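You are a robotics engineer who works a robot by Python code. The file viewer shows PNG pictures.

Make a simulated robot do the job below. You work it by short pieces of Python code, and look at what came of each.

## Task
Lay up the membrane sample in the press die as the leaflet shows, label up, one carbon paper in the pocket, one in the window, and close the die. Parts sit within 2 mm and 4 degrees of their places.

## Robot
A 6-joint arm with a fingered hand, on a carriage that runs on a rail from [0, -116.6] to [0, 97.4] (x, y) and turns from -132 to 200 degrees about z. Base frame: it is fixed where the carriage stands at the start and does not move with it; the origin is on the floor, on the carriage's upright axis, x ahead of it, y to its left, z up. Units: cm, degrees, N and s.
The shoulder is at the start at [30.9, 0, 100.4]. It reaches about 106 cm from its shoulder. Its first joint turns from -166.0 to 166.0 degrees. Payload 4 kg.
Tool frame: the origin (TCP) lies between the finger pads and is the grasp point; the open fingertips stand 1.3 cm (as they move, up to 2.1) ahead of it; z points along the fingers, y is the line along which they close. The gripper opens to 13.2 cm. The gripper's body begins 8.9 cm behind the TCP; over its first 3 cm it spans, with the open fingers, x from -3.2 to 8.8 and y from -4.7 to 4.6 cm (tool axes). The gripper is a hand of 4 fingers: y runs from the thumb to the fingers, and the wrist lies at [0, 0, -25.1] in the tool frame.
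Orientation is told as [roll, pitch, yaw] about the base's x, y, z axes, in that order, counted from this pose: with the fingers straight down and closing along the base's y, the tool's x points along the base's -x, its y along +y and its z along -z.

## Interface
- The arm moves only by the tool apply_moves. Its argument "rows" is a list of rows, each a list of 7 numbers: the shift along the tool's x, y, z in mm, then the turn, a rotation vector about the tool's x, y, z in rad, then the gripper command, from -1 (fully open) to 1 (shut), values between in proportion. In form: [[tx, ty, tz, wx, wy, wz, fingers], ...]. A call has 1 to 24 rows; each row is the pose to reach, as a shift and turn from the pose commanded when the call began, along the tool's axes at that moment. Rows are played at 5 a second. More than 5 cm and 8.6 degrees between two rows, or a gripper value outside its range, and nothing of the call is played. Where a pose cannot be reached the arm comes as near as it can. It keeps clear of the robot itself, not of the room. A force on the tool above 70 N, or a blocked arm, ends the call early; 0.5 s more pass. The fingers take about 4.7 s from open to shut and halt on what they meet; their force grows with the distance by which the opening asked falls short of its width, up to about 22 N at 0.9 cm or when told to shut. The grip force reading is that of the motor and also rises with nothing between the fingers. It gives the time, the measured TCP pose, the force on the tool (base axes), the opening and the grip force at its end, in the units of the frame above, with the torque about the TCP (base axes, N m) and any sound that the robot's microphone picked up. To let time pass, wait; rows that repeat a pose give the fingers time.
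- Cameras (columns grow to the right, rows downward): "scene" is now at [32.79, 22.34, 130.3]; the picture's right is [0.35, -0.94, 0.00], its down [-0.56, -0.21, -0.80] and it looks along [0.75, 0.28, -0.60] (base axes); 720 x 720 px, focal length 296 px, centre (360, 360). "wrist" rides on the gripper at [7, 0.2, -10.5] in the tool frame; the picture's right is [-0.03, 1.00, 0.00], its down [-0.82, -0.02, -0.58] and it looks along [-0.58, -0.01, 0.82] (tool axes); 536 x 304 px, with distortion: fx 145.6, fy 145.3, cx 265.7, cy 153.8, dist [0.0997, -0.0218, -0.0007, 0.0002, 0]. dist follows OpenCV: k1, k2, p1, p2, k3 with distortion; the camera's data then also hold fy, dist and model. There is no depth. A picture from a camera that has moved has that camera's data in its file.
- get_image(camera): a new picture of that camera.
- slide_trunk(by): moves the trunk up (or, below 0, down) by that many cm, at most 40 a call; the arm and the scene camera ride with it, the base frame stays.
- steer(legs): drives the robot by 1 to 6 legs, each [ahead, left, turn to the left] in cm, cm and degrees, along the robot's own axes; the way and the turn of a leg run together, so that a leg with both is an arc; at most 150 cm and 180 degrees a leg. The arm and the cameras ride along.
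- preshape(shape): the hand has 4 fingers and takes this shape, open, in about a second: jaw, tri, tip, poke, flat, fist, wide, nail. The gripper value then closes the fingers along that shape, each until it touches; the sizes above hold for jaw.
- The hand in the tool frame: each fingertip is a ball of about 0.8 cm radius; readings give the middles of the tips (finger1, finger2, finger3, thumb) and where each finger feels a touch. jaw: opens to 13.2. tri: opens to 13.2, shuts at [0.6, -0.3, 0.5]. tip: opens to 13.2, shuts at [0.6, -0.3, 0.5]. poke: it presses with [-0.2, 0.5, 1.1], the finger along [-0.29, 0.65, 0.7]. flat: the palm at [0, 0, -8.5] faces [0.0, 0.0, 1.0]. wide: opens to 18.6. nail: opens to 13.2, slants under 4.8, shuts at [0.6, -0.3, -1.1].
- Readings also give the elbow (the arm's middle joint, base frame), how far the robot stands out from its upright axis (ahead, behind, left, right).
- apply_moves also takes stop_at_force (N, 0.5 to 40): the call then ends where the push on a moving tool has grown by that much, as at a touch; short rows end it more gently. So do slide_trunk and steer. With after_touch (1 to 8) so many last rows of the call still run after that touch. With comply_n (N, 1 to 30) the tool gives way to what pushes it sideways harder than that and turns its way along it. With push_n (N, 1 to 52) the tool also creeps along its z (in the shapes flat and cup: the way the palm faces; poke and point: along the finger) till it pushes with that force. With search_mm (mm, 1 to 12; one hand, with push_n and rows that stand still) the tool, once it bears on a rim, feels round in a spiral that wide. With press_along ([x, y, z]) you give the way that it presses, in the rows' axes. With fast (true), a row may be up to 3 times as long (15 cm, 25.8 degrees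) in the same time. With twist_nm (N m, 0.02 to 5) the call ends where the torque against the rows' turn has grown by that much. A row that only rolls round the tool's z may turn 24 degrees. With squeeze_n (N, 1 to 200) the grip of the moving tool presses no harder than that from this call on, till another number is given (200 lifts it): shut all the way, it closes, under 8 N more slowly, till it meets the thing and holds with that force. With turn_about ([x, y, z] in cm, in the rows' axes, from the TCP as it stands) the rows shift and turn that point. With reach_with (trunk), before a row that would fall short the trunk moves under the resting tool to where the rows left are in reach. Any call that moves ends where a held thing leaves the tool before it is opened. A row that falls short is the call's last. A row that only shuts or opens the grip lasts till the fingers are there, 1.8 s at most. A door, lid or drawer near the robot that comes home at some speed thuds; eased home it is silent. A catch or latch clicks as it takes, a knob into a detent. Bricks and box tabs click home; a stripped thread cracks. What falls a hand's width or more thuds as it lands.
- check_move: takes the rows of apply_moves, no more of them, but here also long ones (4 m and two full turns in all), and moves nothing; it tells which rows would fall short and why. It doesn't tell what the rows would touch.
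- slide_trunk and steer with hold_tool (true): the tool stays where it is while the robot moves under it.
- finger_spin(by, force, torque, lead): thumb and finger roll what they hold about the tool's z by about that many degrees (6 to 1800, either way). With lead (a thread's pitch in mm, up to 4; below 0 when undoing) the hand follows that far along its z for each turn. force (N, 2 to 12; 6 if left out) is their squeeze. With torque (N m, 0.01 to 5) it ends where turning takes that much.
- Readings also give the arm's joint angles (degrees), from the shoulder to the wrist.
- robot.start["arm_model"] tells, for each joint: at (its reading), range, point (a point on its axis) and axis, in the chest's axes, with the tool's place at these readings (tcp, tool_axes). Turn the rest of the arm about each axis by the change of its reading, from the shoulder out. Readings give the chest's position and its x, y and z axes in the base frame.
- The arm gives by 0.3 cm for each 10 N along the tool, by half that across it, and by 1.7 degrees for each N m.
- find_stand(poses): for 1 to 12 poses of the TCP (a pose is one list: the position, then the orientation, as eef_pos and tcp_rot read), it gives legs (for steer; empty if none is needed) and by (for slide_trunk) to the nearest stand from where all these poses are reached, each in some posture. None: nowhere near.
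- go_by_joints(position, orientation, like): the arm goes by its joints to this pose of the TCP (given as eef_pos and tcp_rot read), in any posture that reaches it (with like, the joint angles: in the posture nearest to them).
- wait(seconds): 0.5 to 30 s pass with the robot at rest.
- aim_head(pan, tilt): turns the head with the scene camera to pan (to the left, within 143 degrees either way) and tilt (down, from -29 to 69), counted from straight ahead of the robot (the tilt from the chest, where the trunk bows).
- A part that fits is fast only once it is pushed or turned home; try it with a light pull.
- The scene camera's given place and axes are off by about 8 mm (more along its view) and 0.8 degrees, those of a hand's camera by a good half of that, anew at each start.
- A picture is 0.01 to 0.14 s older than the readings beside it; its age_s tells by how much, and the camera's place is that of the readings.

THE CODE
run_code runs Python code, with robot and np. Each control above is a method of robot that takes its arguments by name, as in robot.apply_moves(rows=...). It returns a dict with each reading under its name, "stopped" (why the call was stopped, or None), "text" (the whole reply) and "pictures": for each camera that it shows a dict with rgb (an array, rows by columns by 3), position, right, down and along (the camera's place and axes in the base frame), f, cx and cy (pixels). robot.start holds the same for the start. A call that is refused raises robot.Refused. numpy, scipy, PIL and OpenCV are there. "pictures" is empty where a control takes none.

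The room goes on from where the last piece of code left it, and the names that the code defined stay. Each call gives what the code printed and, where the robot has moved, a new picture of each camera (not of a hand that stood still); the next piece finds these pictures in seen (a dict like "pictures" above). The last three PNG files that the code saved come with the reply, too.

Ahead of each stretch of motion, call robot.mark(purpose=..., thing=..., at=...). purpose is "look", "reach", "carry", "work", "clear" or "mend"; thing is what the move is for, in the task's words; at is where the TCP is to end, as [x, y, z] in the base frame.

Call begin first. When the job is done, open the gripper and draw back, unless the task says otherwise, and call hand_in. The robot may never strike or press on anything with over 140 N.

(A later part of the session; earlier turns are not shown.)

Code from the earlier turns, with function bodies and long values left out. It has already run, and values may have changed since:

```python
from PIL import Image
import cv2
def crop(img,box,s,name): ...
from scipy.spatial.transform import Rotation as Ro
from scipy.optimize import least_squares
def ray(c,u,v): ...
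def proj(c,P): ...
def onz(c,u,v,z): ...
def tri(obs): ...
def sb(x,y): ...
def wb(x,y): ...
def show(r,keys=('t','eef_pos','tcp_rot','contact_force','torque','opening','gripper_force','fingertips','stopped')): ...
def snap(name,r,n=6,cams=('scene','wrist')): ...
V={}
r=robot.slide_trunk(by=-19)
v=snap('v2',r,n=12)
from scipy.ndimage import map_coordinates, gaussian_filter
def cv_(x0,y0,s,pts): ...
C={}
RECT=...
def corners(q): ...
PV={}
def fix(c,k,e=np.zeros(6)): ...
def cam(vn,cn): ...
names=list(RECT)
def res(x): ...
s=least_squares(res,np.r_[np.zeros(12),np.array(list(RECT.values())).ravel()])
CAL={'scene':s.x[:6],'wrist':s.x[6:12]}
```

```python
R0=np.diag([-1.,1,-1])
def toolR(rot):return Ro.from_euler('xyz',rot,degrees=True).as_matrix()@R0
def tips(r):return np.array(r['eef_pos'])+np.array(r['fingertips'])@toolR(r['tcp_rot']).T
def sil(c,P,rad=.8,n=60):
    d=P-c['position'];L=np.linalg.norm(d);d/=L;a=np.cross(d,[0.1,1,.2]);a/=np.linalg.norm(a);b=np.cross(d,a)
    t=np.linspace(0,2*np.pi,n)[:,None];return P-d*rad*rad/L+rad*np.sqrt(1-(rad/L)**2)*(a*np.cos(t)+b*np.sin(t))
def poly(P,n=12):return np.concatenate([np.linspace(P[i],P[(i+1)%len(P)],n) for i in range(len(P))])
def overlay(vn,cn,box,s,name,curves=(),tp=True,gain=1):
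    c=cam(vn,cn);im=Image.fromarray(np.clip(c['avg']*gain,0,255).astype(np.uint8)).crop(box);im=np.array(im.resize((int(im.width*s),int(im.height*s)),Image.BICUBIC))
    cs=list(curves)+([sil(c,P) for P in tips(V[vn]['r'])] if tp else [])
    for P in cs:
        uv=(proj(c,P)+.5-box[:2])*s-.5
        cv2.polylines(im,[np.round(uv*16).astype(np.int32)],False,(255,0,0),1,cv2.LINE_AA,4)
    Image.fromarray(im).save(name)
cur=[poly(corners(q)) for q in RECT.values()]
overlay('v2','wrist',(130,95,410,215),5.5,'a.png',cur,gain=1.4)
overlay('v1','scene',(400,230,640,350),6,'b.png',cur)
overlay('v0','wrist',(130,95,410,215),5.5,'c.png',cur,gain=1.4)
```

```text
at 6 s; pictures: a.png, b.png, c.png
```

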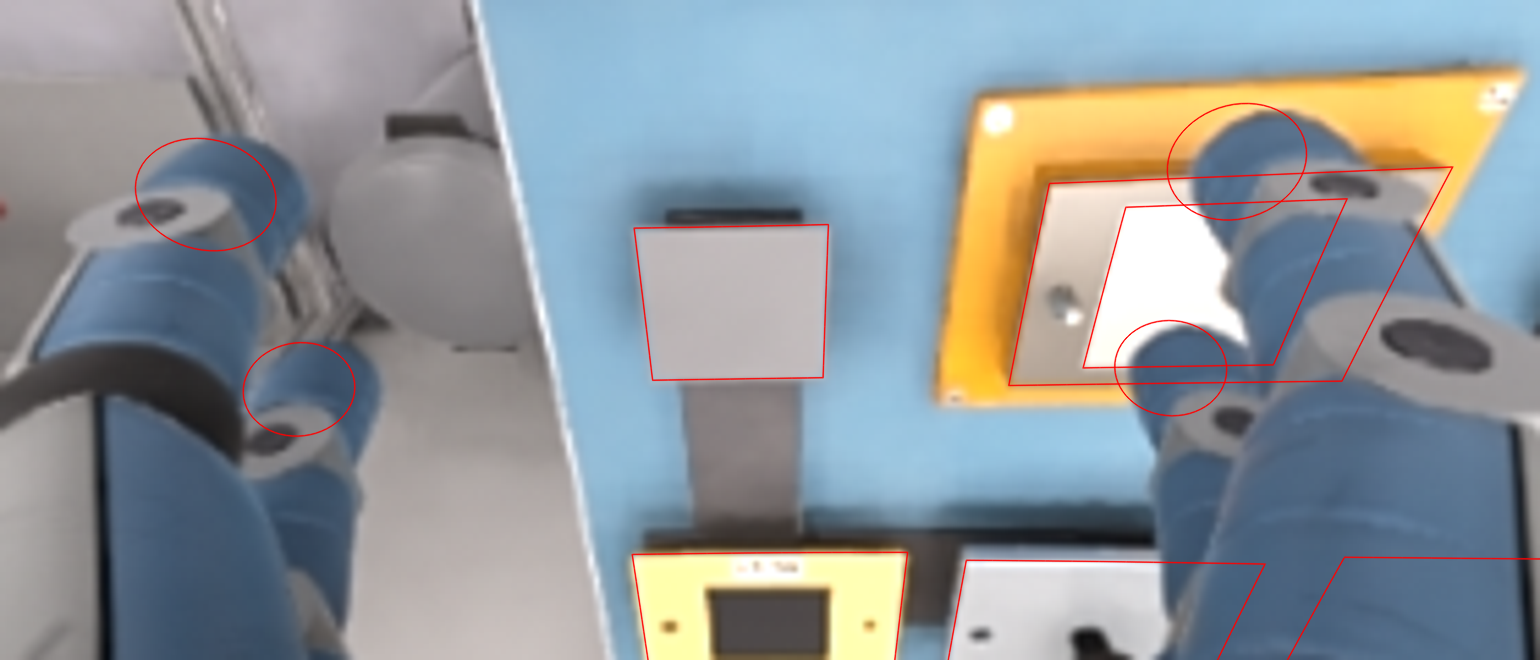

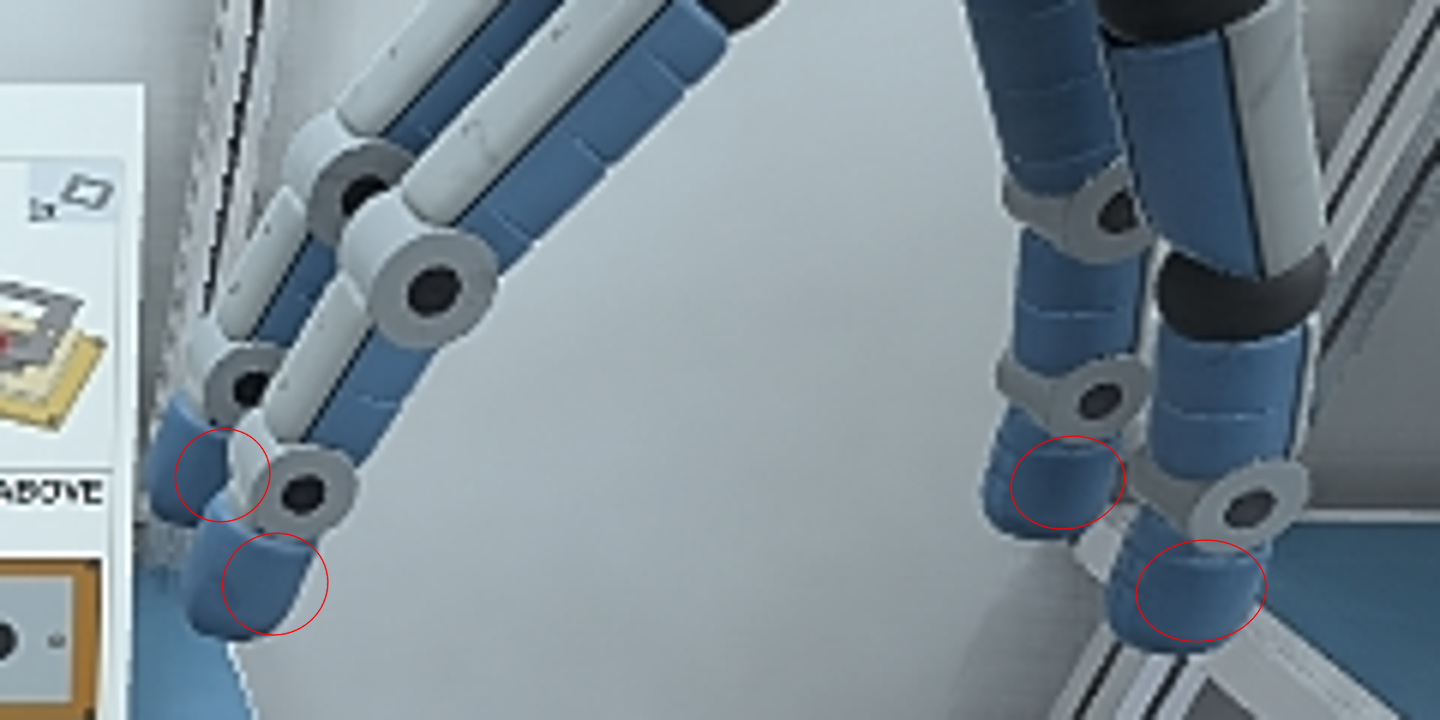

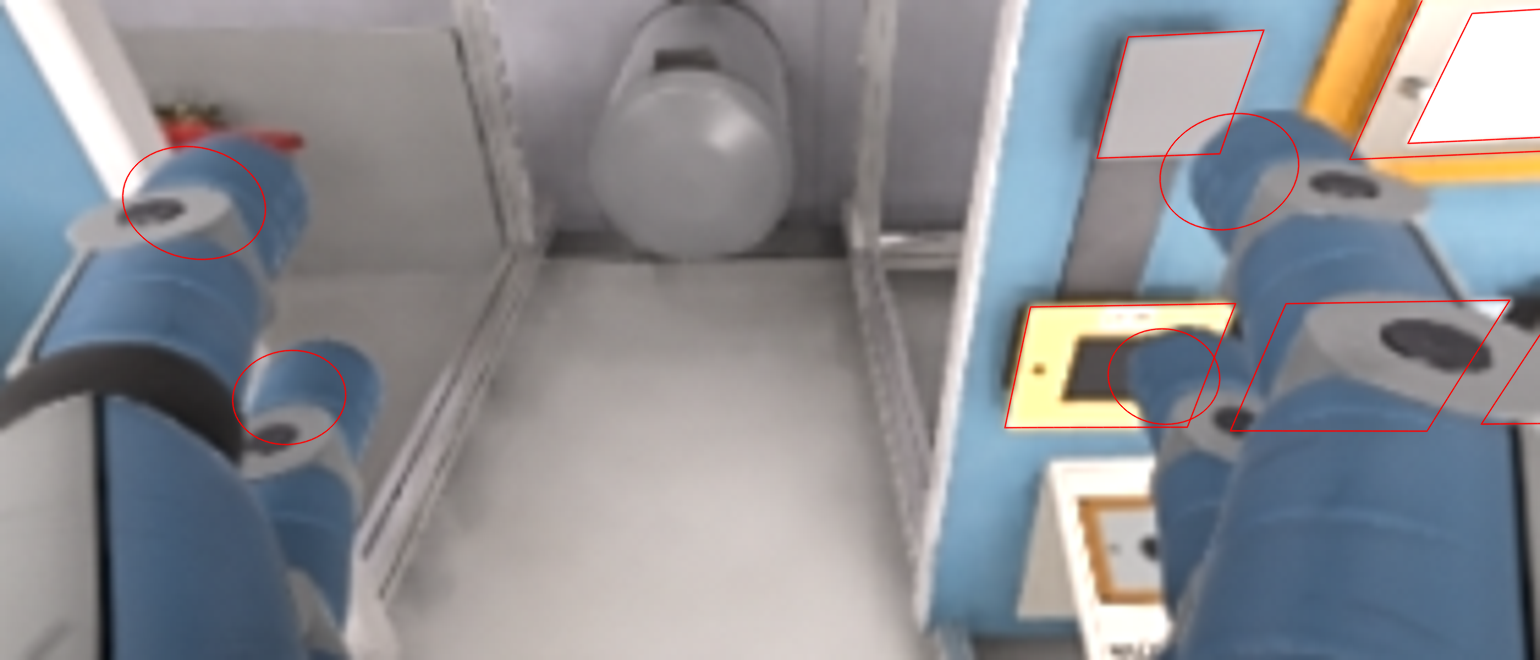

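```python
def orth(M):U,_,Vt=np.linalg.svd(M);return U@Vt
def cM(c):return orth(np.array([c['right'],c['down'],c['along']]).T)
# nominal hand-eye from readings
HE=[]
for vn,v in V.items():
    R=toolR(v['r']['tcp_rot']);t=R.T@(v['wrist']['position']-v['r']['eef_pos']);M=R.T@cM(v['wrist']);HE.append((t,M));print(t,Ro.from_matrix(M).as_euler('xyz',degrees=True))
HEt=np.array([7,.2,-10.5]);HEM=orth(sum(m for t,m in HE))
def tcp_meas(vn):
    v=V[vn];R1=toolR(v['r']['tcp_rot']);R2=cM(v['wrist'])@HEM.T;R=orth(R1+R2)
    return (np.array(v['r']['eef_pos'])+v['wrist']['position']-R@HEt)/2,R
X={'cs':CAL['scene'].copy(),'cw':CAL['wrist'].copy()}
for k,q in RECT.items():X[k]=q.copy()
SG={'v0':'s0','v1':'s1'}   # scene-camera stand of each view (default s2)
SC={'s0':V['v0']['scene'],'s1':V['v1']['scene'],'s2':V['v2']['scene']}
for k in SC:X[k]=np.zeros(6)
TM={}
def addview(vn):X['t'+vn]=np.zeros(6);TM[vn]=tcp_meas(vn)
for vn in V:addview(vn)
def tcp(vn,X_=None):
    X_=X_ or X;P,R=TM[vn];e=X_['t'+vn];return P+e[:3],Ro.from_rotvec(np.radians(e[3:])).as_matrix()@R
def cam(vn,cn,X_=None):
    X_=X_ or X
    if cn=='scene':
        g=SG.get(vn,'s2');o=fix(SC[g],X_['cs'],X_[g]);o['avg']=V[vn][cn]['avg'];return o
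    P,R=tcp(vn,X_);k=X_['cw'];o=dict(V[vn][cn]);o['position']=P+R@(HEt+HEM@k[:3]);o['right'],o['down'],o['along']=(R@HEM@Ro.from_rotvec(np.radians(k[3:])).as_matrix()).T;return o
def tipsv(vn,X_=None):P,R=tcp(vn,X_);return P+np.array(V[vn]['r']['fingertips'])@R.T
def overlay(vn,cn,box,s,name,curves=(),tp=True,gain=1):
    c=cam(vn,cn);im=Image.fromarray(np.clip(c['avg']*gain,0,255).astype(np.uint8)).crop(box);im=np.array(im.resize((int(im.width*s),int(im.height*s)),Image.BICUBIC))
    for P in list(curves)+([sil(c,P) for P in tipsv(vn)] if tp else []):
        uv=(proj(c,P)+.5-box[:2])*s-.5
        cv2.polylines(im,[np.round(uv*16).astype(np.int32)],False,(255,0,0),1,cv2.LINE_AA,4)
    for (a,b,k),e in E.items():
        if (a,b)==(vn,cn):
            for uv in e['uv']:cv2.circle(im,tuple(np.round(((uv+.5-box[:2])*s-.5)).astype(int).tolist()),1,(0,255,0),-1)
    Image.fromarray(im).save(name)
def pts(q,ab):
    # q: x,y,z,a,b,yaw[,roll,pitch]; ab: fractions -0.5..0.5
    rp=q[6:8] if len(q)>6 else (0,0)
    R=Ro.from_euler('xyz',[rp[0],rp[1],q[5]],degrees=True).as_matrix()
    return q[:3]+np.c_[ab*q[3:5],np.zeros(len(ab))]@R.T
CO=np.array([[-.5,-.5],[-.5,.5],[.5,.5],[.5,-.5]]);SIDE={'N':(0,1),'L':(1,2),'F':(2,3),'R':(3,0)}
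def corners(q):return pts(np.array(q),CO)
E={};SPEC={}
def findedges(vn,cn,k,sides='NLFR',w=1.6):
    SPEC[vn,cn,k]=sides
    c=cam(vn,cn);img=c['avg'];q=X[k];AB=[];UV=[];NN=[];WW=[]
    if isinstance(sides,str):sides=[(s_,0,1) for s_ in sides]
    for s_,f0,f1 in sides:
        i,j=SIDE[s_];e=proj(c,pts(q,CO[[i,j]]));L=np.linalg.norm(e[1]-e[0]);m=2/L
        f0=max(f0,m);f1=min(f1,1-m);n=max(3,int(L*(f1-f0)));f=np.linspace(f0,f1,n)[:,None]
        ab=CO[i]+(CO[j]-CO[i])*f;uv=proj(c,pts(q,ab));t=proj(c,pts(q,ab+(CO[j]-CO[i])*1e-3))-uv;t/=np.linalg.norm(t,axis=1)[:,None];nn=np.c_[-t[:,1],t[:,0]]
        d=np.arange(-w-1.5,w+1.51,.1);S=uv[:,None]+nn[:,None]*d[None,:,None]
        pr=np.stack([map_coordinates(img[...,ch],[S[...,1],S[...,0]],order=1) for ch in range(3)],-1)
        g=np.linalg.norm(gaussian_filter(pr,(.8,5,0),order=(0,1,0),mode='nearest'),axis=2)*10
        g[:,np.abs(d)>w+.01]=0;b=g.argmax(1);ok=(np.abs(d[b])<w-.05)&(g.max(1)>5)
        ii=np.arange(n);y0,y1,y2=g[ii,b-1],g[ii,b],g[ii,b+1];off=d[b]+.05*(y0-y2)/(y0-2*y1+y2-1e-9)
        if ok.sum()<3:continue
        AB.append(ab[ok]);UV.append((uv+nn*off[:,None])[ok]);NN.append(nn[ok]);WW.append(np.full(ok.sum(),1/np.sqrt(.2**2+ok.sum()*.08**2)))
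    if AB:E[vn,cn,k]=dict(ab=np.concatenate(AB),uv=np.concatenate(UV),n=np.concatenate(NN),w=np.concatenate(WW))
TIPOBS=[]  # view, cam, finger, direction, pixel value, sigma
def tipobs(vn,cn,box,s,lst,sg=.7):
    for i,d,val in lst:
        ax=0 if d in'lr' else 1;TIPOBS.append((vn,cn,i,ax,1 if d in'rb' else -1,box[ax]+val/s-.5,sg))
tipobs('v2','wrist',(130,95),5.5,[(3,'r',307),(3,'t',132),(2,'r',381),(2,'t',339),(0,'l',1193),(0,'t',111),(1,'l',1130),(1,'t',325)])
tipobs('v1','scene',(400,230),6,[(0,'b',640),(0,'l',190),(1,'b',527),(1,'l',151),(2,'l',985),(2,'b',540),(3,'l',1111),(3,'b',654)],1.)
EXTRA=[]
def solve(free=None,pr=True):
    keys=free or list(X);sz=np.cumsum([0]+[len(X[k]) for k in keys])
    def un(x):
        Y=dict(X);Y.update({k:x[sz[i]:sz[i+1]] for i,k in enumerate(keys)});return Y
    def f(x):
        Y=un(x);cc={}
        def gc(a,b):
            if (a,b) not in cc:cc[a,b]=cam(a,b,Y)
            return cc[a,b]
        o=[Y['cs']/.8,Y['cw']/.45]+[Y[k]/[.08,.08,.08,.1,.1,.1] for k in SC]+[Y['t'+k]/[.045,.045,.045,.08,.08,.08] for k in TM]
        for (a,b,k),e in E.items():o.append(((proj(gc(a,b),pts(Y[k],e['ab']))-e['uv'])*e['n']).sum(1)*e['w'])
        for a,b,i,ax,sg,val,sd in TIPOBS:
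            c=gc(a,b);u=proj(c,sil(c,tipsv(a,Y)[i]))[:,ax];o.append([((sg*u).max()*sg-val)/sd])
        for g in EXTRA:o.append(np.atleast_1d(g(Y)))
        return np.concatenate(o)
    s=least_squares(f,np.concatenate([X[k] for k in keys]),loss='soft_l1',f_scale=1.5,max_nfev=12,x_scale='jac')
    X.update({k:v.copy() for k,v in un(s.x).items()});sd=np.sqrt(np.diag(np.linalg.pinv(s.jac.T@s.jac)))
    if pr:
        print('rms',np.sqrt(np.mean(s.fun**2)))
        for i,k in enumerate(keys):print(k,X[k],'+-',sd[sz[i]:sz[i+1]])
for k in RECT:
    findedges('v1','scene',k,'LFR' if k=='top' else 'NLFR');findedges('v0','scene',k,'LFR' if k=='top' else 'NLFR')
    findedges('v2','scene',k,'LFR' if k=='top' else 'L' if k=='mem' else 'NLFR')
for k in('cpR','cpL','mem'):findedges('v2','wrist',k)
for k in('pocket','die'):findedges('v2','wrist',k,'R')
for k in('cpR','pocket','die','mem'):findedges('v1','wrist',k)
for k in('cpL','pocket'):findedges('v0','wrist',k)
findedges('v0','wrist','cpR','NR')
EXTRA.append(lambda Y:np.r_[Y['cpR'][2:5]-Y['cpL'][2:5],Y['cpR'][3]-Y['cpR'][4],Y['pocket'][3]-Y['pocket'][4],Y['pocket'][:3]-Y['die'][:3],(Y['pocket'][5]-Y['die'][5])/3]/.02)
import time;t0=time.time();solve();print(time.time()-t0)
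cur=[poly(corners(X[k])) for k in RECT]
overlay('v2','wrist',(130,95,500,235),4,'a.png',cur,gain=1.3)
overlay('v2','scene',(210,280,510,420),5,'b.png',cur)
```

```text
[  7.14   0.19 -10.41] [-35.12   0.09  91.44]
[  6.94   0.16 -10.48] [-35.23   0.01  91.51]
[  7.05   0.11 -10.53] [-35.09  -0.04  91.56]
rms 0.3331014180267731
cs [ 0.77  0.06 -0.78 -0.4  -0.01 -0.94] +- [0.12 0.09 0.11 0.11 0.15 0.12]
cw [-0.01  0.12 -0.09  0.48 -0.27 -0.13] +- [0.05 0.04 0.06 0.11 0.12 0.13]
pocket [67.58 41.25 84.38  6.56  6.57  0.07] +- [0.09 0.07 0.09 0.02 0.02 0.19]
die [67.58 41.26 84.38  8.42 11.63  0.04] +- [0.09 0.07 0.09 0.03 0.03 0.18]
cpR [67.61 25.23 84.82  6.44  6.42 -0.02] +- [0.07 0.06 0.09 0.02 0.02 0.22]
cpL [67.57 57.23 84.88  6.43  6.41 -0.02] +- [0.11 0.11 0.1  0.02 0.02 0.23]
mem [85.56 26.25 84.92 10.2  12.1   0.02] +- [0.11 0.09 0.11 0.04 0.03 0.21]
fr [85.51 56.22 84.91 10.06 12.02  0.28] +- [0.15 0.13 0.12 0.05 0.04 0.23]
top [85.4  40.58 85.69  9.65 12.01 -0.76] +- [4.24 0.1  0.11 8.51 0.04 0.4 ]
s0 [-0.06 -0.04  0.08 -0.03 -0.04 -0.01] +- [0.06 0.06 0.07 0.07 0.07 0.07]
s1 [ 0.03  0.03 -0.04  0.03  0.02 -0.02] +- [0.06 0.06 0.06 0.07 0.07 0.06]
s2 [ 0.03 -0.02  0.02  0.   -0.02  0.08] +- [0.06 0.06 0.06 0.07 0.07 0.07]
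tv0 [ 0.01 -0.   -0.   -0.02 -0.02 -0.08] +- [0.04 0.04 0.04 0.06 0.07 0.07]
tv1 [-0.03 -0.01 -0.    0.06  0.04  0.  ] +- [0.04 0.04 0.04 0.07 0.07 0.06]
tv2 [ 0.   -0.04  0.02 -0.01 -0.    0.03] +- [0.04 0.04 0.04 0.06 0.07 0.06]
1.888005256652832
at 6 s; pictures: a.png, b.png
```

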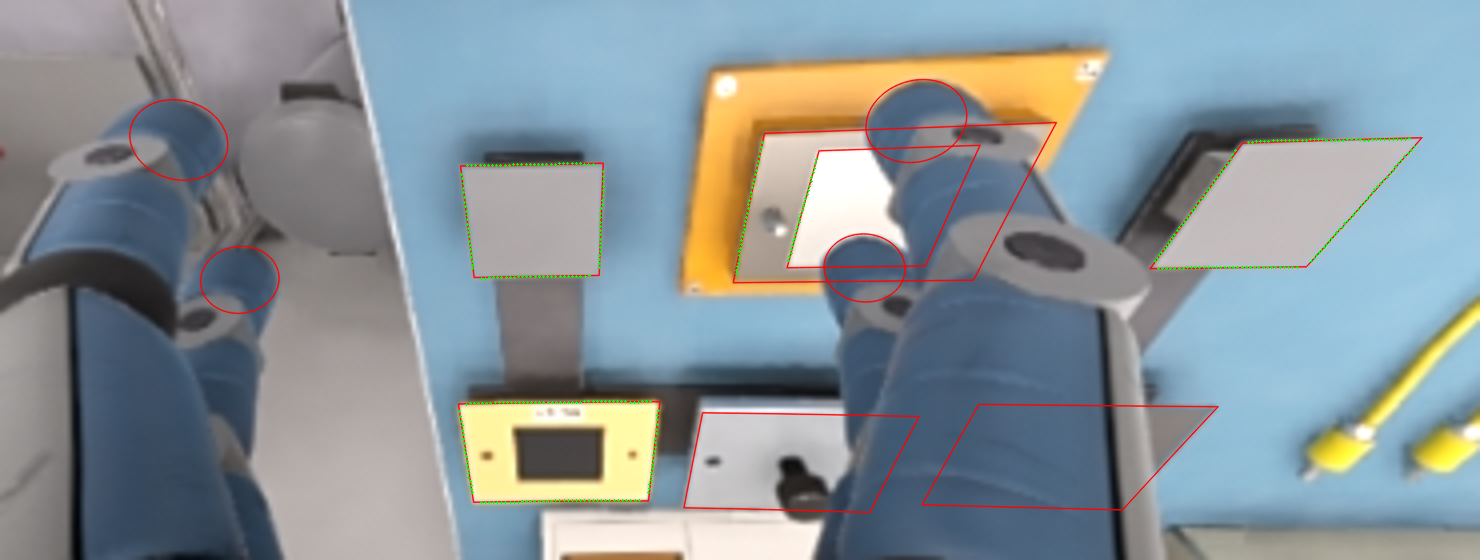

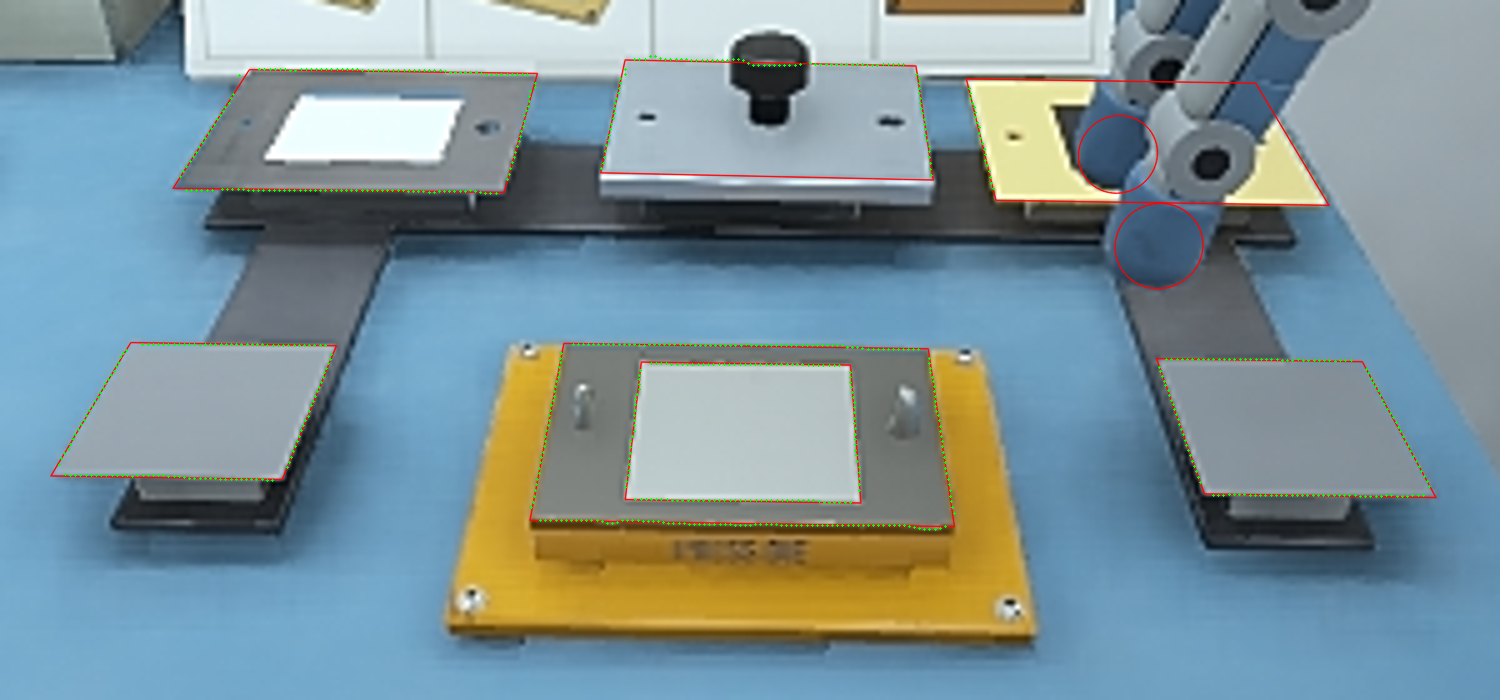

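```python
ST={'P':tcp('v2')[0].copy(),'R':tcp('v2')[1].copy(),'g':-1.}
def G(w):return float(np.clip(1-w/6.6,-1,1))
def mkrows(goal,via=(),g=None,n=None,rot=None,speed=12.,gfrom=0.):
    P0,Ra=ST['P'],ST['R'];cp=np.array([P0,*via,goal],float)
    from scipy.special import comb
    m=len(cp)-1;t=np.linspace(0,1,400)[:,None];B=sum(comb(m,i)*t**i*(1-t)**(m-i)*cp[i] for i in range(m+1))
    L=np.r_[0,np.cumsum(np.linalg.norm(np.diff(B,axis=0),axis=1))]
    n=n or int(np.clip(np.ceil(L[-1]/speed*5)+2,2,24))
    u=(1-np.cos(np.pi*np.arange(1,n+1)/n))/2
    w=np.zeros(3) if rot is None else Ro.from_matrix(Ra.T@toolR(rot)).as_rotvec()
    g=ST['g'] if g is None else g;rows=[]
    for a in u:
        q=np.array([np.interp(a*L[-1],L,B[:,i]) for i in range(3)])
        rows.append([*(Ra.T@(q-P0)*10),*(w*a),g if a>=gfrom else ST['g']])
    return [[float(x) for x in r_] for r_ in rows]
def go(goal,via=(),g=None,n=None,rot=None,speed=12.,gfrom=0.,hold=0,**kw):
    rows=mkrows(goal,via,g,n,rot,speed,gfrom);rows+=[rows[-1]]*hold
    r=robot.apply_moves(rows=rows,**kw)
    ST['g']=rows[-1][6]
    if r['stopped']:ST['P']=np.array(r['eef_pos'],float)
    else:ST['P']=np.array(goal,float)
    if rot is not None:ST['R']=toolR(rot)
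    skip=('elbow','trunk travel','robot x','stands out','chest axes','head pan','shape')
    print('\n'.join(l for l in r['text'].split('\n') if not l.startswith(skip)));return r
def look(vn,r,n=10):
    snap(vn,r,n);addview(vn);print(vn,'tcp read',TM[vn][0],Ro.from_matrix(TM[vn][1]@R0).as_euler('xyz',degrees=True),'scene cam',V[vn]['scene']['position'])
goal=[67.6,25.24,88.3]
print(robot.check_move(rows=mkrows(goal,[[67.6,25.24,94]],G(7.5),11))['text'])
robot.mark(purpose='reach',thing='carbon paper',at=goal)
r=go(goal,[[67.6,25.24,94]],G(7.5),11)
look('v3',r)
overlay('v3','wrist',(150,60,400,230),5.5,'a.png',cur,gain=1.3)
overlay('v3','scene',(410,290,530,400),9,'b.png',cur)
```

```text
every row is in reach
fingertips at the last pose, as now bent (base frame): [[65.8, 32.6, 87.7], [69.4, 32.6, 87.7], [69.4, 17.8, 87.7], [65.8, 17.8, 87.7]]
t: 8.3
eef_pos: [67.71, 25.38, 88.26]
tcp_rot: [0.0, -0.1, 0.1]
contact_force: [-0.2, -1.3, 0.1]
torque: [0.01, -0.03, 0.01]
opening: 7.55
gripper_force: 0.1
fingertips: [[1.89, 4.57, 0.52], [-1.81, 4.48, 0.58], [-1.77, -4.55, 0.48], [1.79, -4.58, 0.52]]
joint angles: [-4.0, -5.2, 0.0, 117.3, 0.0, 67.9, -86.0]
joints allow a turn about the tool's z of: [250.0, -80.0]
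chest position: [31.26, 22.74, 81.23]
v3 tcp read [67.68 25.28 88.3 ] [-0.02 -0.05  0.1 ] scene cam [ 33.8   41.79 111.23]
at 8 s; pictures: scene, wrist, a.png, b.png
```

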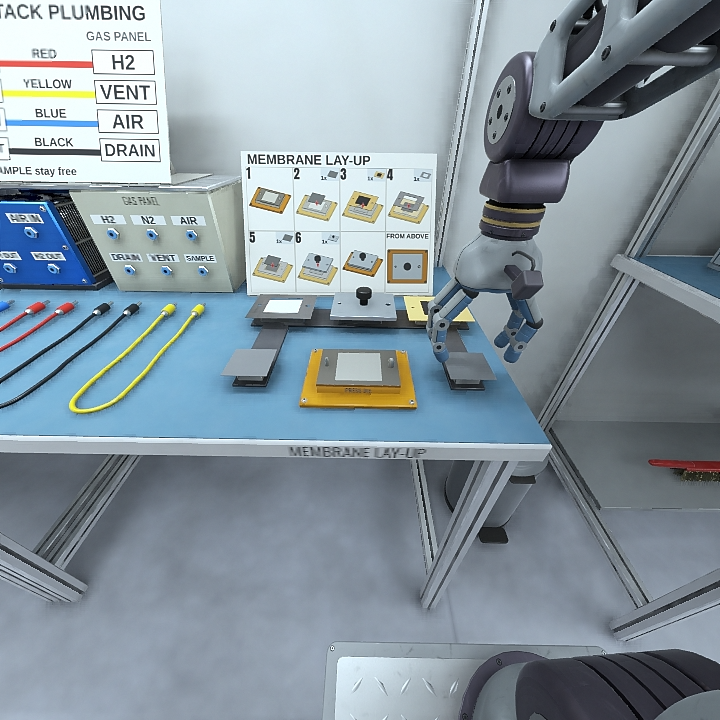

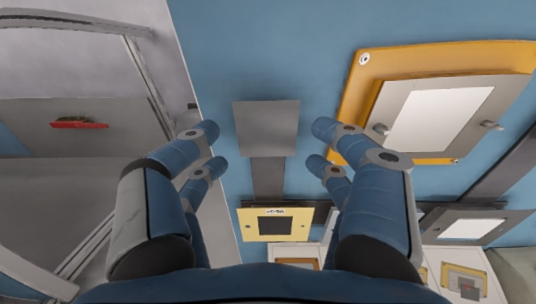

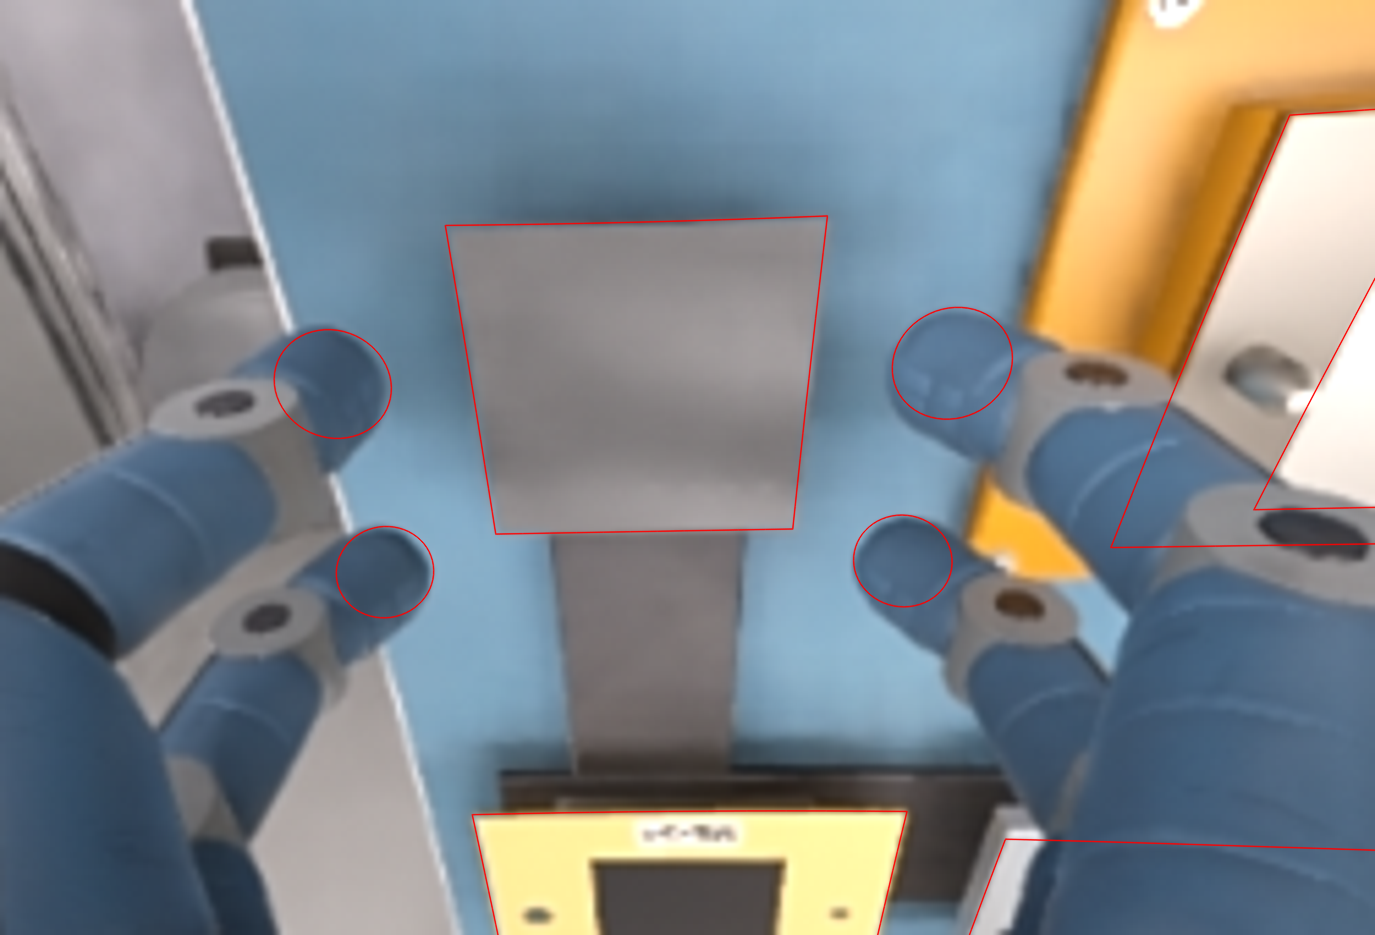

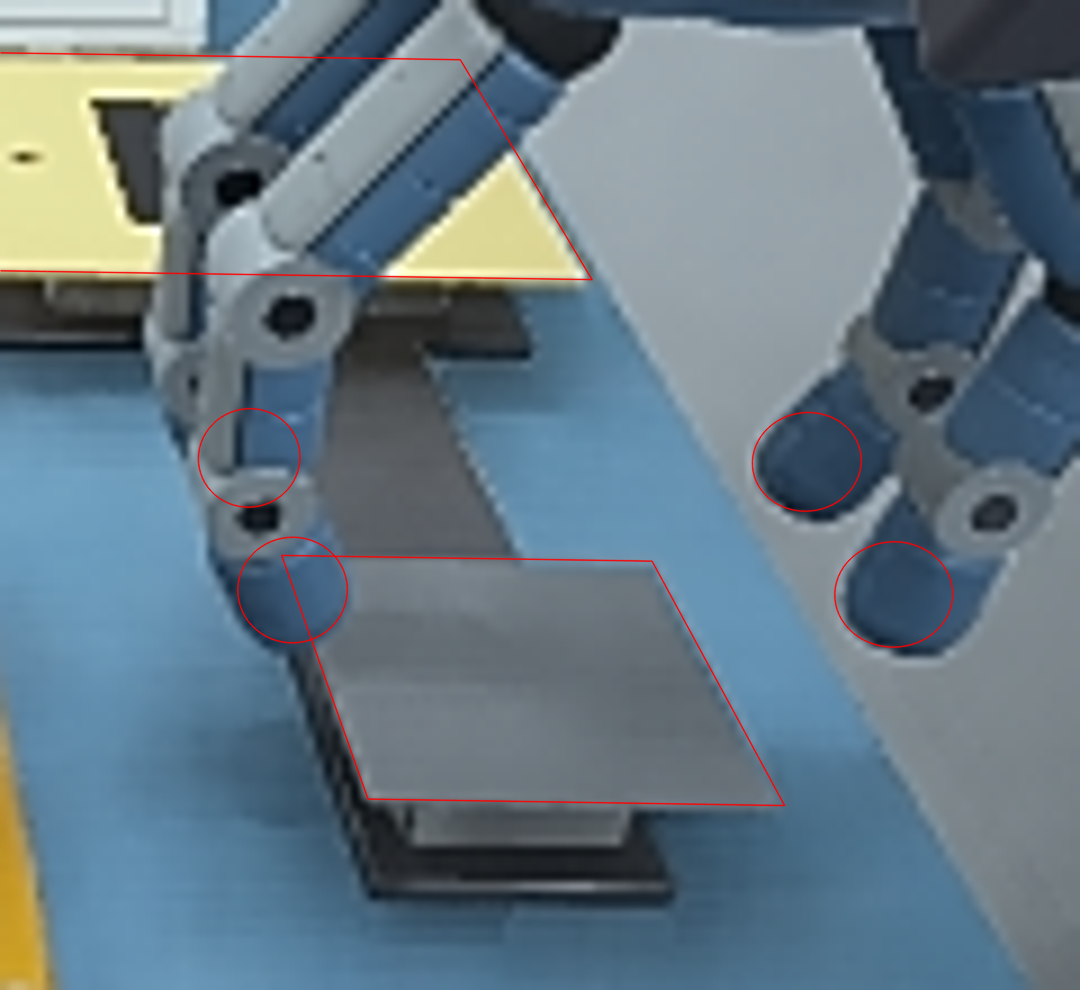

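```python
def ownscene(vn):
    g='s'+vn;SG[vn]=g;SC[g]=V['v2']['scene'];X[g]=X['s2'].copy()
    EXTRA.append(lambda Y,g=g:(Y[g]-Y['s2'])/[.04,.04,.05,.04,.03,.03])
ownscene('v3')
def tipedges(vn,cn,i,a0,a1,sg=1.):
    # sub-pixel silhouette of fingertip i over picture angles a0..a1 (deg, 0=right, 90=down)
    c=cam(vn,cn);P=tipsv(vn)[i];uv=proj(c,sil(c,P,n=90));c0=uv[:-1].mean(0);nn=uv-c0;nn/=np.linalg.norm(nn,axis=1)[:,None]
    an=(np.degrees(np.arctan2(nn[:,1],nn[:,0]))-a0)%360;m=an<=(a1-a0);uv,nn=uv[m],nn[m]
    d=np.arange(-3.5,3.51,.1);S=uv[:,None]+nn[:,None]*d[None,:,None]
    pr=np.stack([map_coordinates(c['avg'][...,ch],[S[...,1],S[...,0]],order=1) for ch in range(3)],-1)
    g=np.linalg.norm(gaussian_filter(pr,(0,5,0),order=(0,1,0),mode='nearest'),axis=2);g[:,np.abs(d)>2.2]=0
    off=d[g.argmax(1)];q=uv+nn*off[:,None];M=cM(c);D=np.array([M.T@ray(c,*z)[1] for z in q])
    ft=np.array(V[vn]['r']['fingertips']);loc=np.array([1.8*np.sign(ft[i,0]),ft[i,1],.52])
    def f(Y):
        c=cam(vn,cn,Y);P,R=tcp(vn,Y);Pc=cM(c).T@(P+R@loc-c['position'])
        return (np.linalg.norm(np.cross(D,Pc),axis=1)-Y['rad'][0])/(sg*.03*np.sqrt(len(D)))
    EXTRA.append(f);return f
X['rad']=np.array([.82])
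fs=[tipedges('v3','wrist',i,*a) for i,a in [(0,(115,290)),(1,(125,295)),(2,(-115,55)),(3,(-115,45))]]
fs+=[tipedges('v3','scene',i,*a,sg=2) for i,a in [(0,(10,150)),(2,(50,220)),(3,(40,200))]]
for k in('cpR','pocket','die','mem'):findedges('v3','wrist',k,w=2)
for k in('cpL','pocket','die','fr'):findedges('v3','scene',k)
findedges('v3','scene','cpR',[('N',0,1),('R',0,1),('F',.3,1),('L',0,.5)])
solve()
for f in fs:print(f(X).round(1))
cur=[poly(corners(X[k])) for k in RECT]
overlay('v3','wrist',(190,50,536,260),4.3,'a.png',cur,gain=1.15)
print(tcp('v3')[0])
```

```text
rms 0.38563329614104164
cs [ 0.78  0.   -0.71 -0.48 -0.11 -0.99] +- [0.1  0.08 0.09 0.08 0.12 0.1 ]
cw [ 0.04  0.08  0.    0.45 -0.26 -0.16] +- [0.03 0.03 0.05 0.08 0.09 0.11]
pocket [67.6  41.31 84.29  6.55  6.55  0.17] +- [0.06 0.05 0.06 0.02 0.01 0.15]
die [67.59 41.32 84.31  8.42 11.64  0.15] +- [0.06 0.05 0.06 0.02 0.02 0.14]
cpR [67.64 25.31 84.76  6.42  6.42  0.05] +- [0.05 0.04 0.06 0.01 0.01 0.16]
cpL [67.58 57.31 84.76  6.43  6.41  0.12] +- [0.09 0.08 0.07 0.02 0.02 0.19]
mem [85.65 26.34 84.79 10.17 12.11  0.16] +- [0.08 0.06 0.07 0.03 0.03 0.17]
fr [85.56 56.34 84.75 10.05 12.03  0.3 ] +- [0.12 0.09 0.08 0.04 0.03 0.19]
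top [86.74 40.67 85.56  7.07 12.02 -0.77] +- [2.91 0.07 0.08 5.83 0.03 0.4 ]
s0 [-0.05 -0.02  0.04 -0.03 -0.   -0.01] +- [0.05 0.06 0.06 0.06 0.06 0.06]
s1 [ 0.01  0.02 -0.07  0.04  0.02 -0.03] +- [0.05 0.06 0.06 0.06 0.06 0.06]
s2 [ 0.01 -0.02 -0.01 -0.02 -0.01  0.03] +- [0.05 0.05 0.05 0.06 0.06 0.05]
tv0 [ 0.02  0.03 -0.   -0.03 -0.03 -0.07] +- [0.04 0.04 0.04 0.05 0.07 0.06]
tv1 [-0.02  0.03  0.    0.03  0.05  0.03] +- [0.04 0.04 0.04 0.06 0.07 0.06]
tv2 [ 0.02 -0.03  0.02 -0.01  0.03  0.06] +- [0.03 0.03 0.03 0.05 0.06 0.05]
tv3 [-0.01 -0.02 -0.02  0.01 -0.05 -0.03] +- [0.03 0.03 0.04 0.05 0.06 0.05]
sv3 [ 0.02 -0.02  0.03 -0.   -0.01 -0.  ] +- [0.05 0.05 0.05 0.06 0.06 0.05]
rad [0.82] +- [0.02]
[ 0.2  0.2  0.2  0.2  0.2  0.3  0.3  0.3  0.3  0.3  0.2  0.3  0.3  0.2
  0.2  0.2  0.2  0.3  0.3  0.1  0.1  0.  -0.  -0.1 -0.1 -0.1 -0.   0.1
  0.1  0.2  0.2  0.2  0.1  0.2  0.2  0.1  0.1  0.1  0.2  0.2  0.2  0.1
  0.1  0.2]
[ 0.3  0.1  0.  -0.  -0.  -0.  -0.  -0.1 -0.2 -0.1 -0.1 -0.1 -0.1 -0.1
 -0.2 -0.3 -0.3 -0.4 -0.3 -0.5 -0.5 -0.5 -0.5 -0.5 -0.4 -0.4 -0.4 -0.3
 -0.3 -0.2 -0.2 -0.3 -0.2 -0.2 -0.1 -0.   0.   0.   0.1  0.1  0.1  0.2
  0.2]
[ 0.1  0.   0.  -0.  -0.  -0.1 -0.1 -0.1 -0.1 -0.1 -0.2 -0.2 -0.2 -0.3
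 -0.3 -0.3 -0.4 -0.4 -0.4 -0.4 -0.3 -0.3 -0.3 -0.3 -0.2 -0.2 -0.1 -0.1
 -0.1 -0.1 -0.1 -0.1 -0.1  0.   0.1  0.1  0.1  0.1  0.2  0.2  0.2  0.4]
[ 0.1  0.2  0.2  0.2  0.2  0.1  0.  -0.  -0.1 -0.2 -0.1 -0.1 -0.2 -0.2
 -0.2 -0.3 -0.3 -0.3 -0.2 -0.3 -0.3 -0.2 -0.3 -0.3 -0.2 -0.2 -0.2 -0.2
 -0.2 -0.2 -0.1 -0.1 -0.1 -0.1 -0.  -0.   0.1  0.2  0.3  0.4]
[-0.1 -0.  -0.1 -0.2 -0.1 -0.1 -0.  -0.  -0.  -0.   0.   0.1  0.   0.1
  0.3  0.6 -0.3  0.8  0.5  0.4  0.7  0.6  0.6  0.6  0.5  0.5  0.5  0.5
  0.5  0.5  0.4  0.5  0.5  0.5]
[ 0.2  0.2  0.3  0.3  0.3  0.3  0.2  0.2  0.2  0.1  0.1  0.  -0.   0.
 -0.  -0.1 -0.1 -0.  -0.  -0.   0.   0.   0.  -0.   0.   0.1  0.1  0.1
  0.1  0.1  0.1  0.1  0.1  0.1  0.2  0.2  0.1  0.1  0.1  0.1  0.1  0.1]
[ 0.3  0.3  0.3  0.4  0.3  0.3  0.2  0.2  0.1  0.1  0.1 -0.1 -0.1 -0.1
 -0.  -0.  -0.  -0.1 -0.1 -0.1 -0.  -0.  -0.1  0.   0.  -0.  -0.  -0.1
 -0.1 -0.1 -0.1 -0.1 -0.1 -0.1 -0.1 -0.1 -0.1 -0.   0. ]
[67.66 25.27 88.29]
at 8 s; pictures: a.png
```

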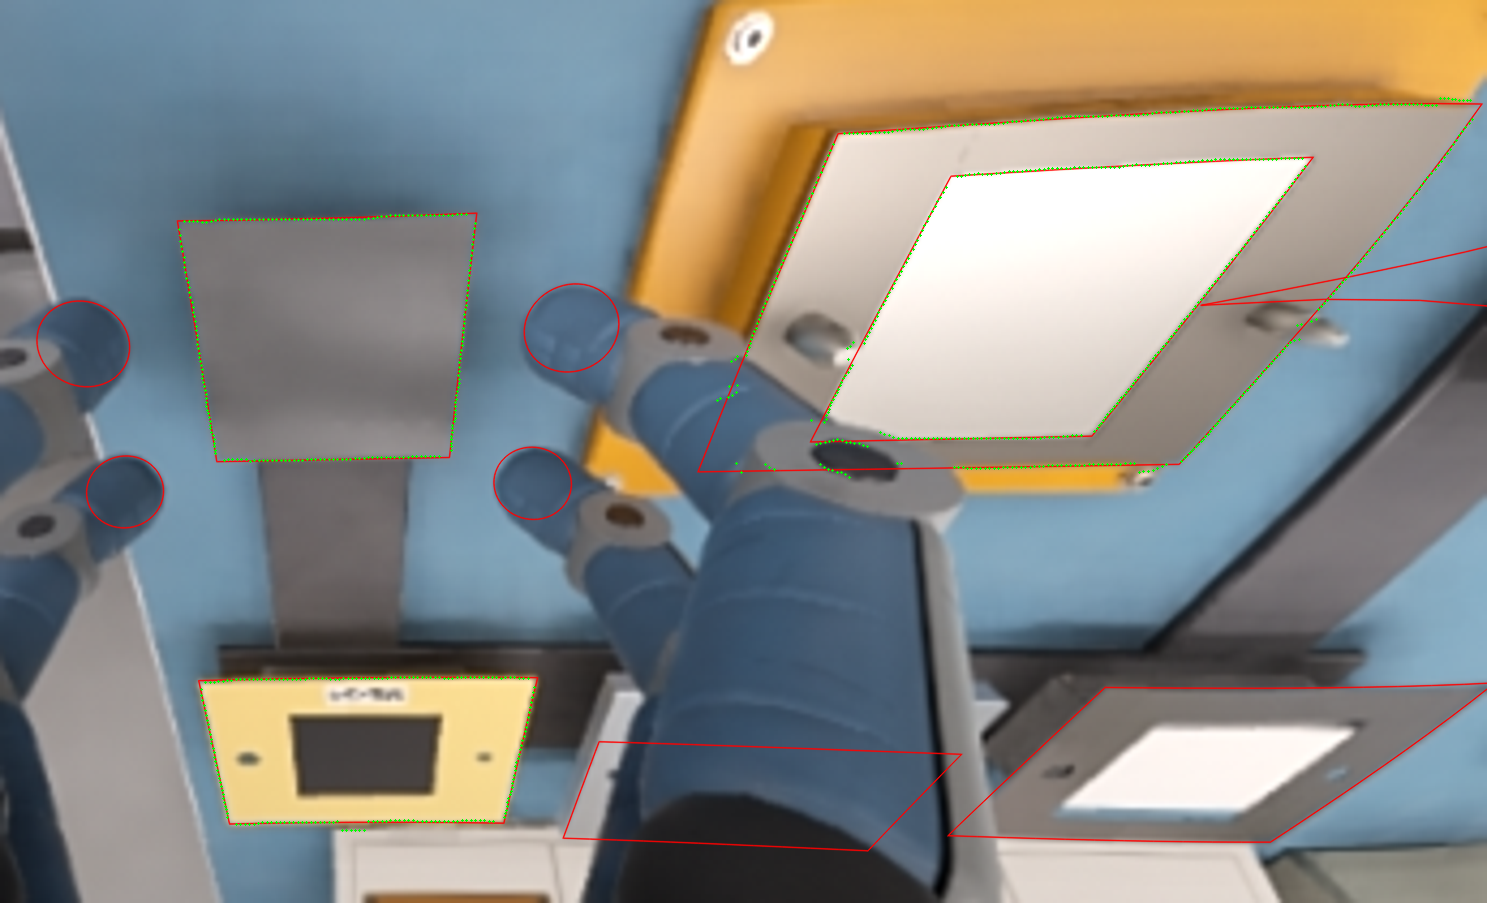

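```python
def pr(r):
    skip=('elbow','trunk travel','robot x','stands out','chest axes','head pan','shape','joints allow','joint angles')
    print('\n'.join(l for l in r['text'].split('\n') if not l.startswith(skip)))
def grip(g,n=1,**kw):
    r=robot.apply_moves(rows=[[0,0,0,0,0,0,g]]*n,**kw);ST['g']=g;pr(r);return r
ST['P']=tcp('v3')[0].copy()
goal=[67.64,25.31,85.44]
robot.mark(purpose='reach',thing='carbon paper',at=goal)
r=go(goal,n=4)
r=grip(1,squeeze_n=2.5)
look('v4',r);ownscene('v4')
overlay('v4','wrist',(170,60,370,210),6.5,'a.png',cur,gain=1.3)
overlay('v4','scene',(410,300,530,400),9,'b.png',cur)
```

```text
t: 9.7
eef_pos: [67.54, 25.36, 85.37]
tcp_rot: [0.0, -0.1, 0.1]
contact_force: [0.0, -0.1, 0.1]
torque: [0.02, 0.02, 0.03]
opening: 7.55
gripper_force: 0.2
fingertips: [[1.89, 4.57, 0.52], [-1.81, 4.48, 0.58], [-1.77, -4.55, 0.48], [1.79, -4.58, 0.52]]
joint angles: [-4.0, -4.0, 0.0, 120.8, 0.0, 63.3, -86.0]
joints allow a turn about the tool's z of: [250.0, -80.0]
chest position: [31.26, 22.74, 81.23]
t: 11.0
eef_pos: [67.54, 25.36, 85.38]
tcp_rot: [0.0, -0.1, 0.1]
contact_force: [-0.1, -0.5, -0.4]
mean force: [0.03, 0.09, -0.08]
torque: [-0.01, -0.01, 0.01]
opening: 6.12
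gripper_force: 2.0
fingertips: [[1.82, 3.75, 0.5], [-1.76, 3.78, 0.63], [-1.76, -3.95, 0.49], [1.76, -3.82, 0.49]]
touch: [[1.75, 3.16, 0.5], [-1.82, 3.2, 0.64], [-1.8, -3.23, 0.59], [1.81, -3.22, 0.55]]
chest position: [31.26, 22.74, 81.23]
v4 tcp read [67.58 25.35 85.42] [-0.   -0.12  0.07] scene cam [ 33.81  41.79 111.23]
at 11 s; pictures: scene, wrist, a.png, b.png
```

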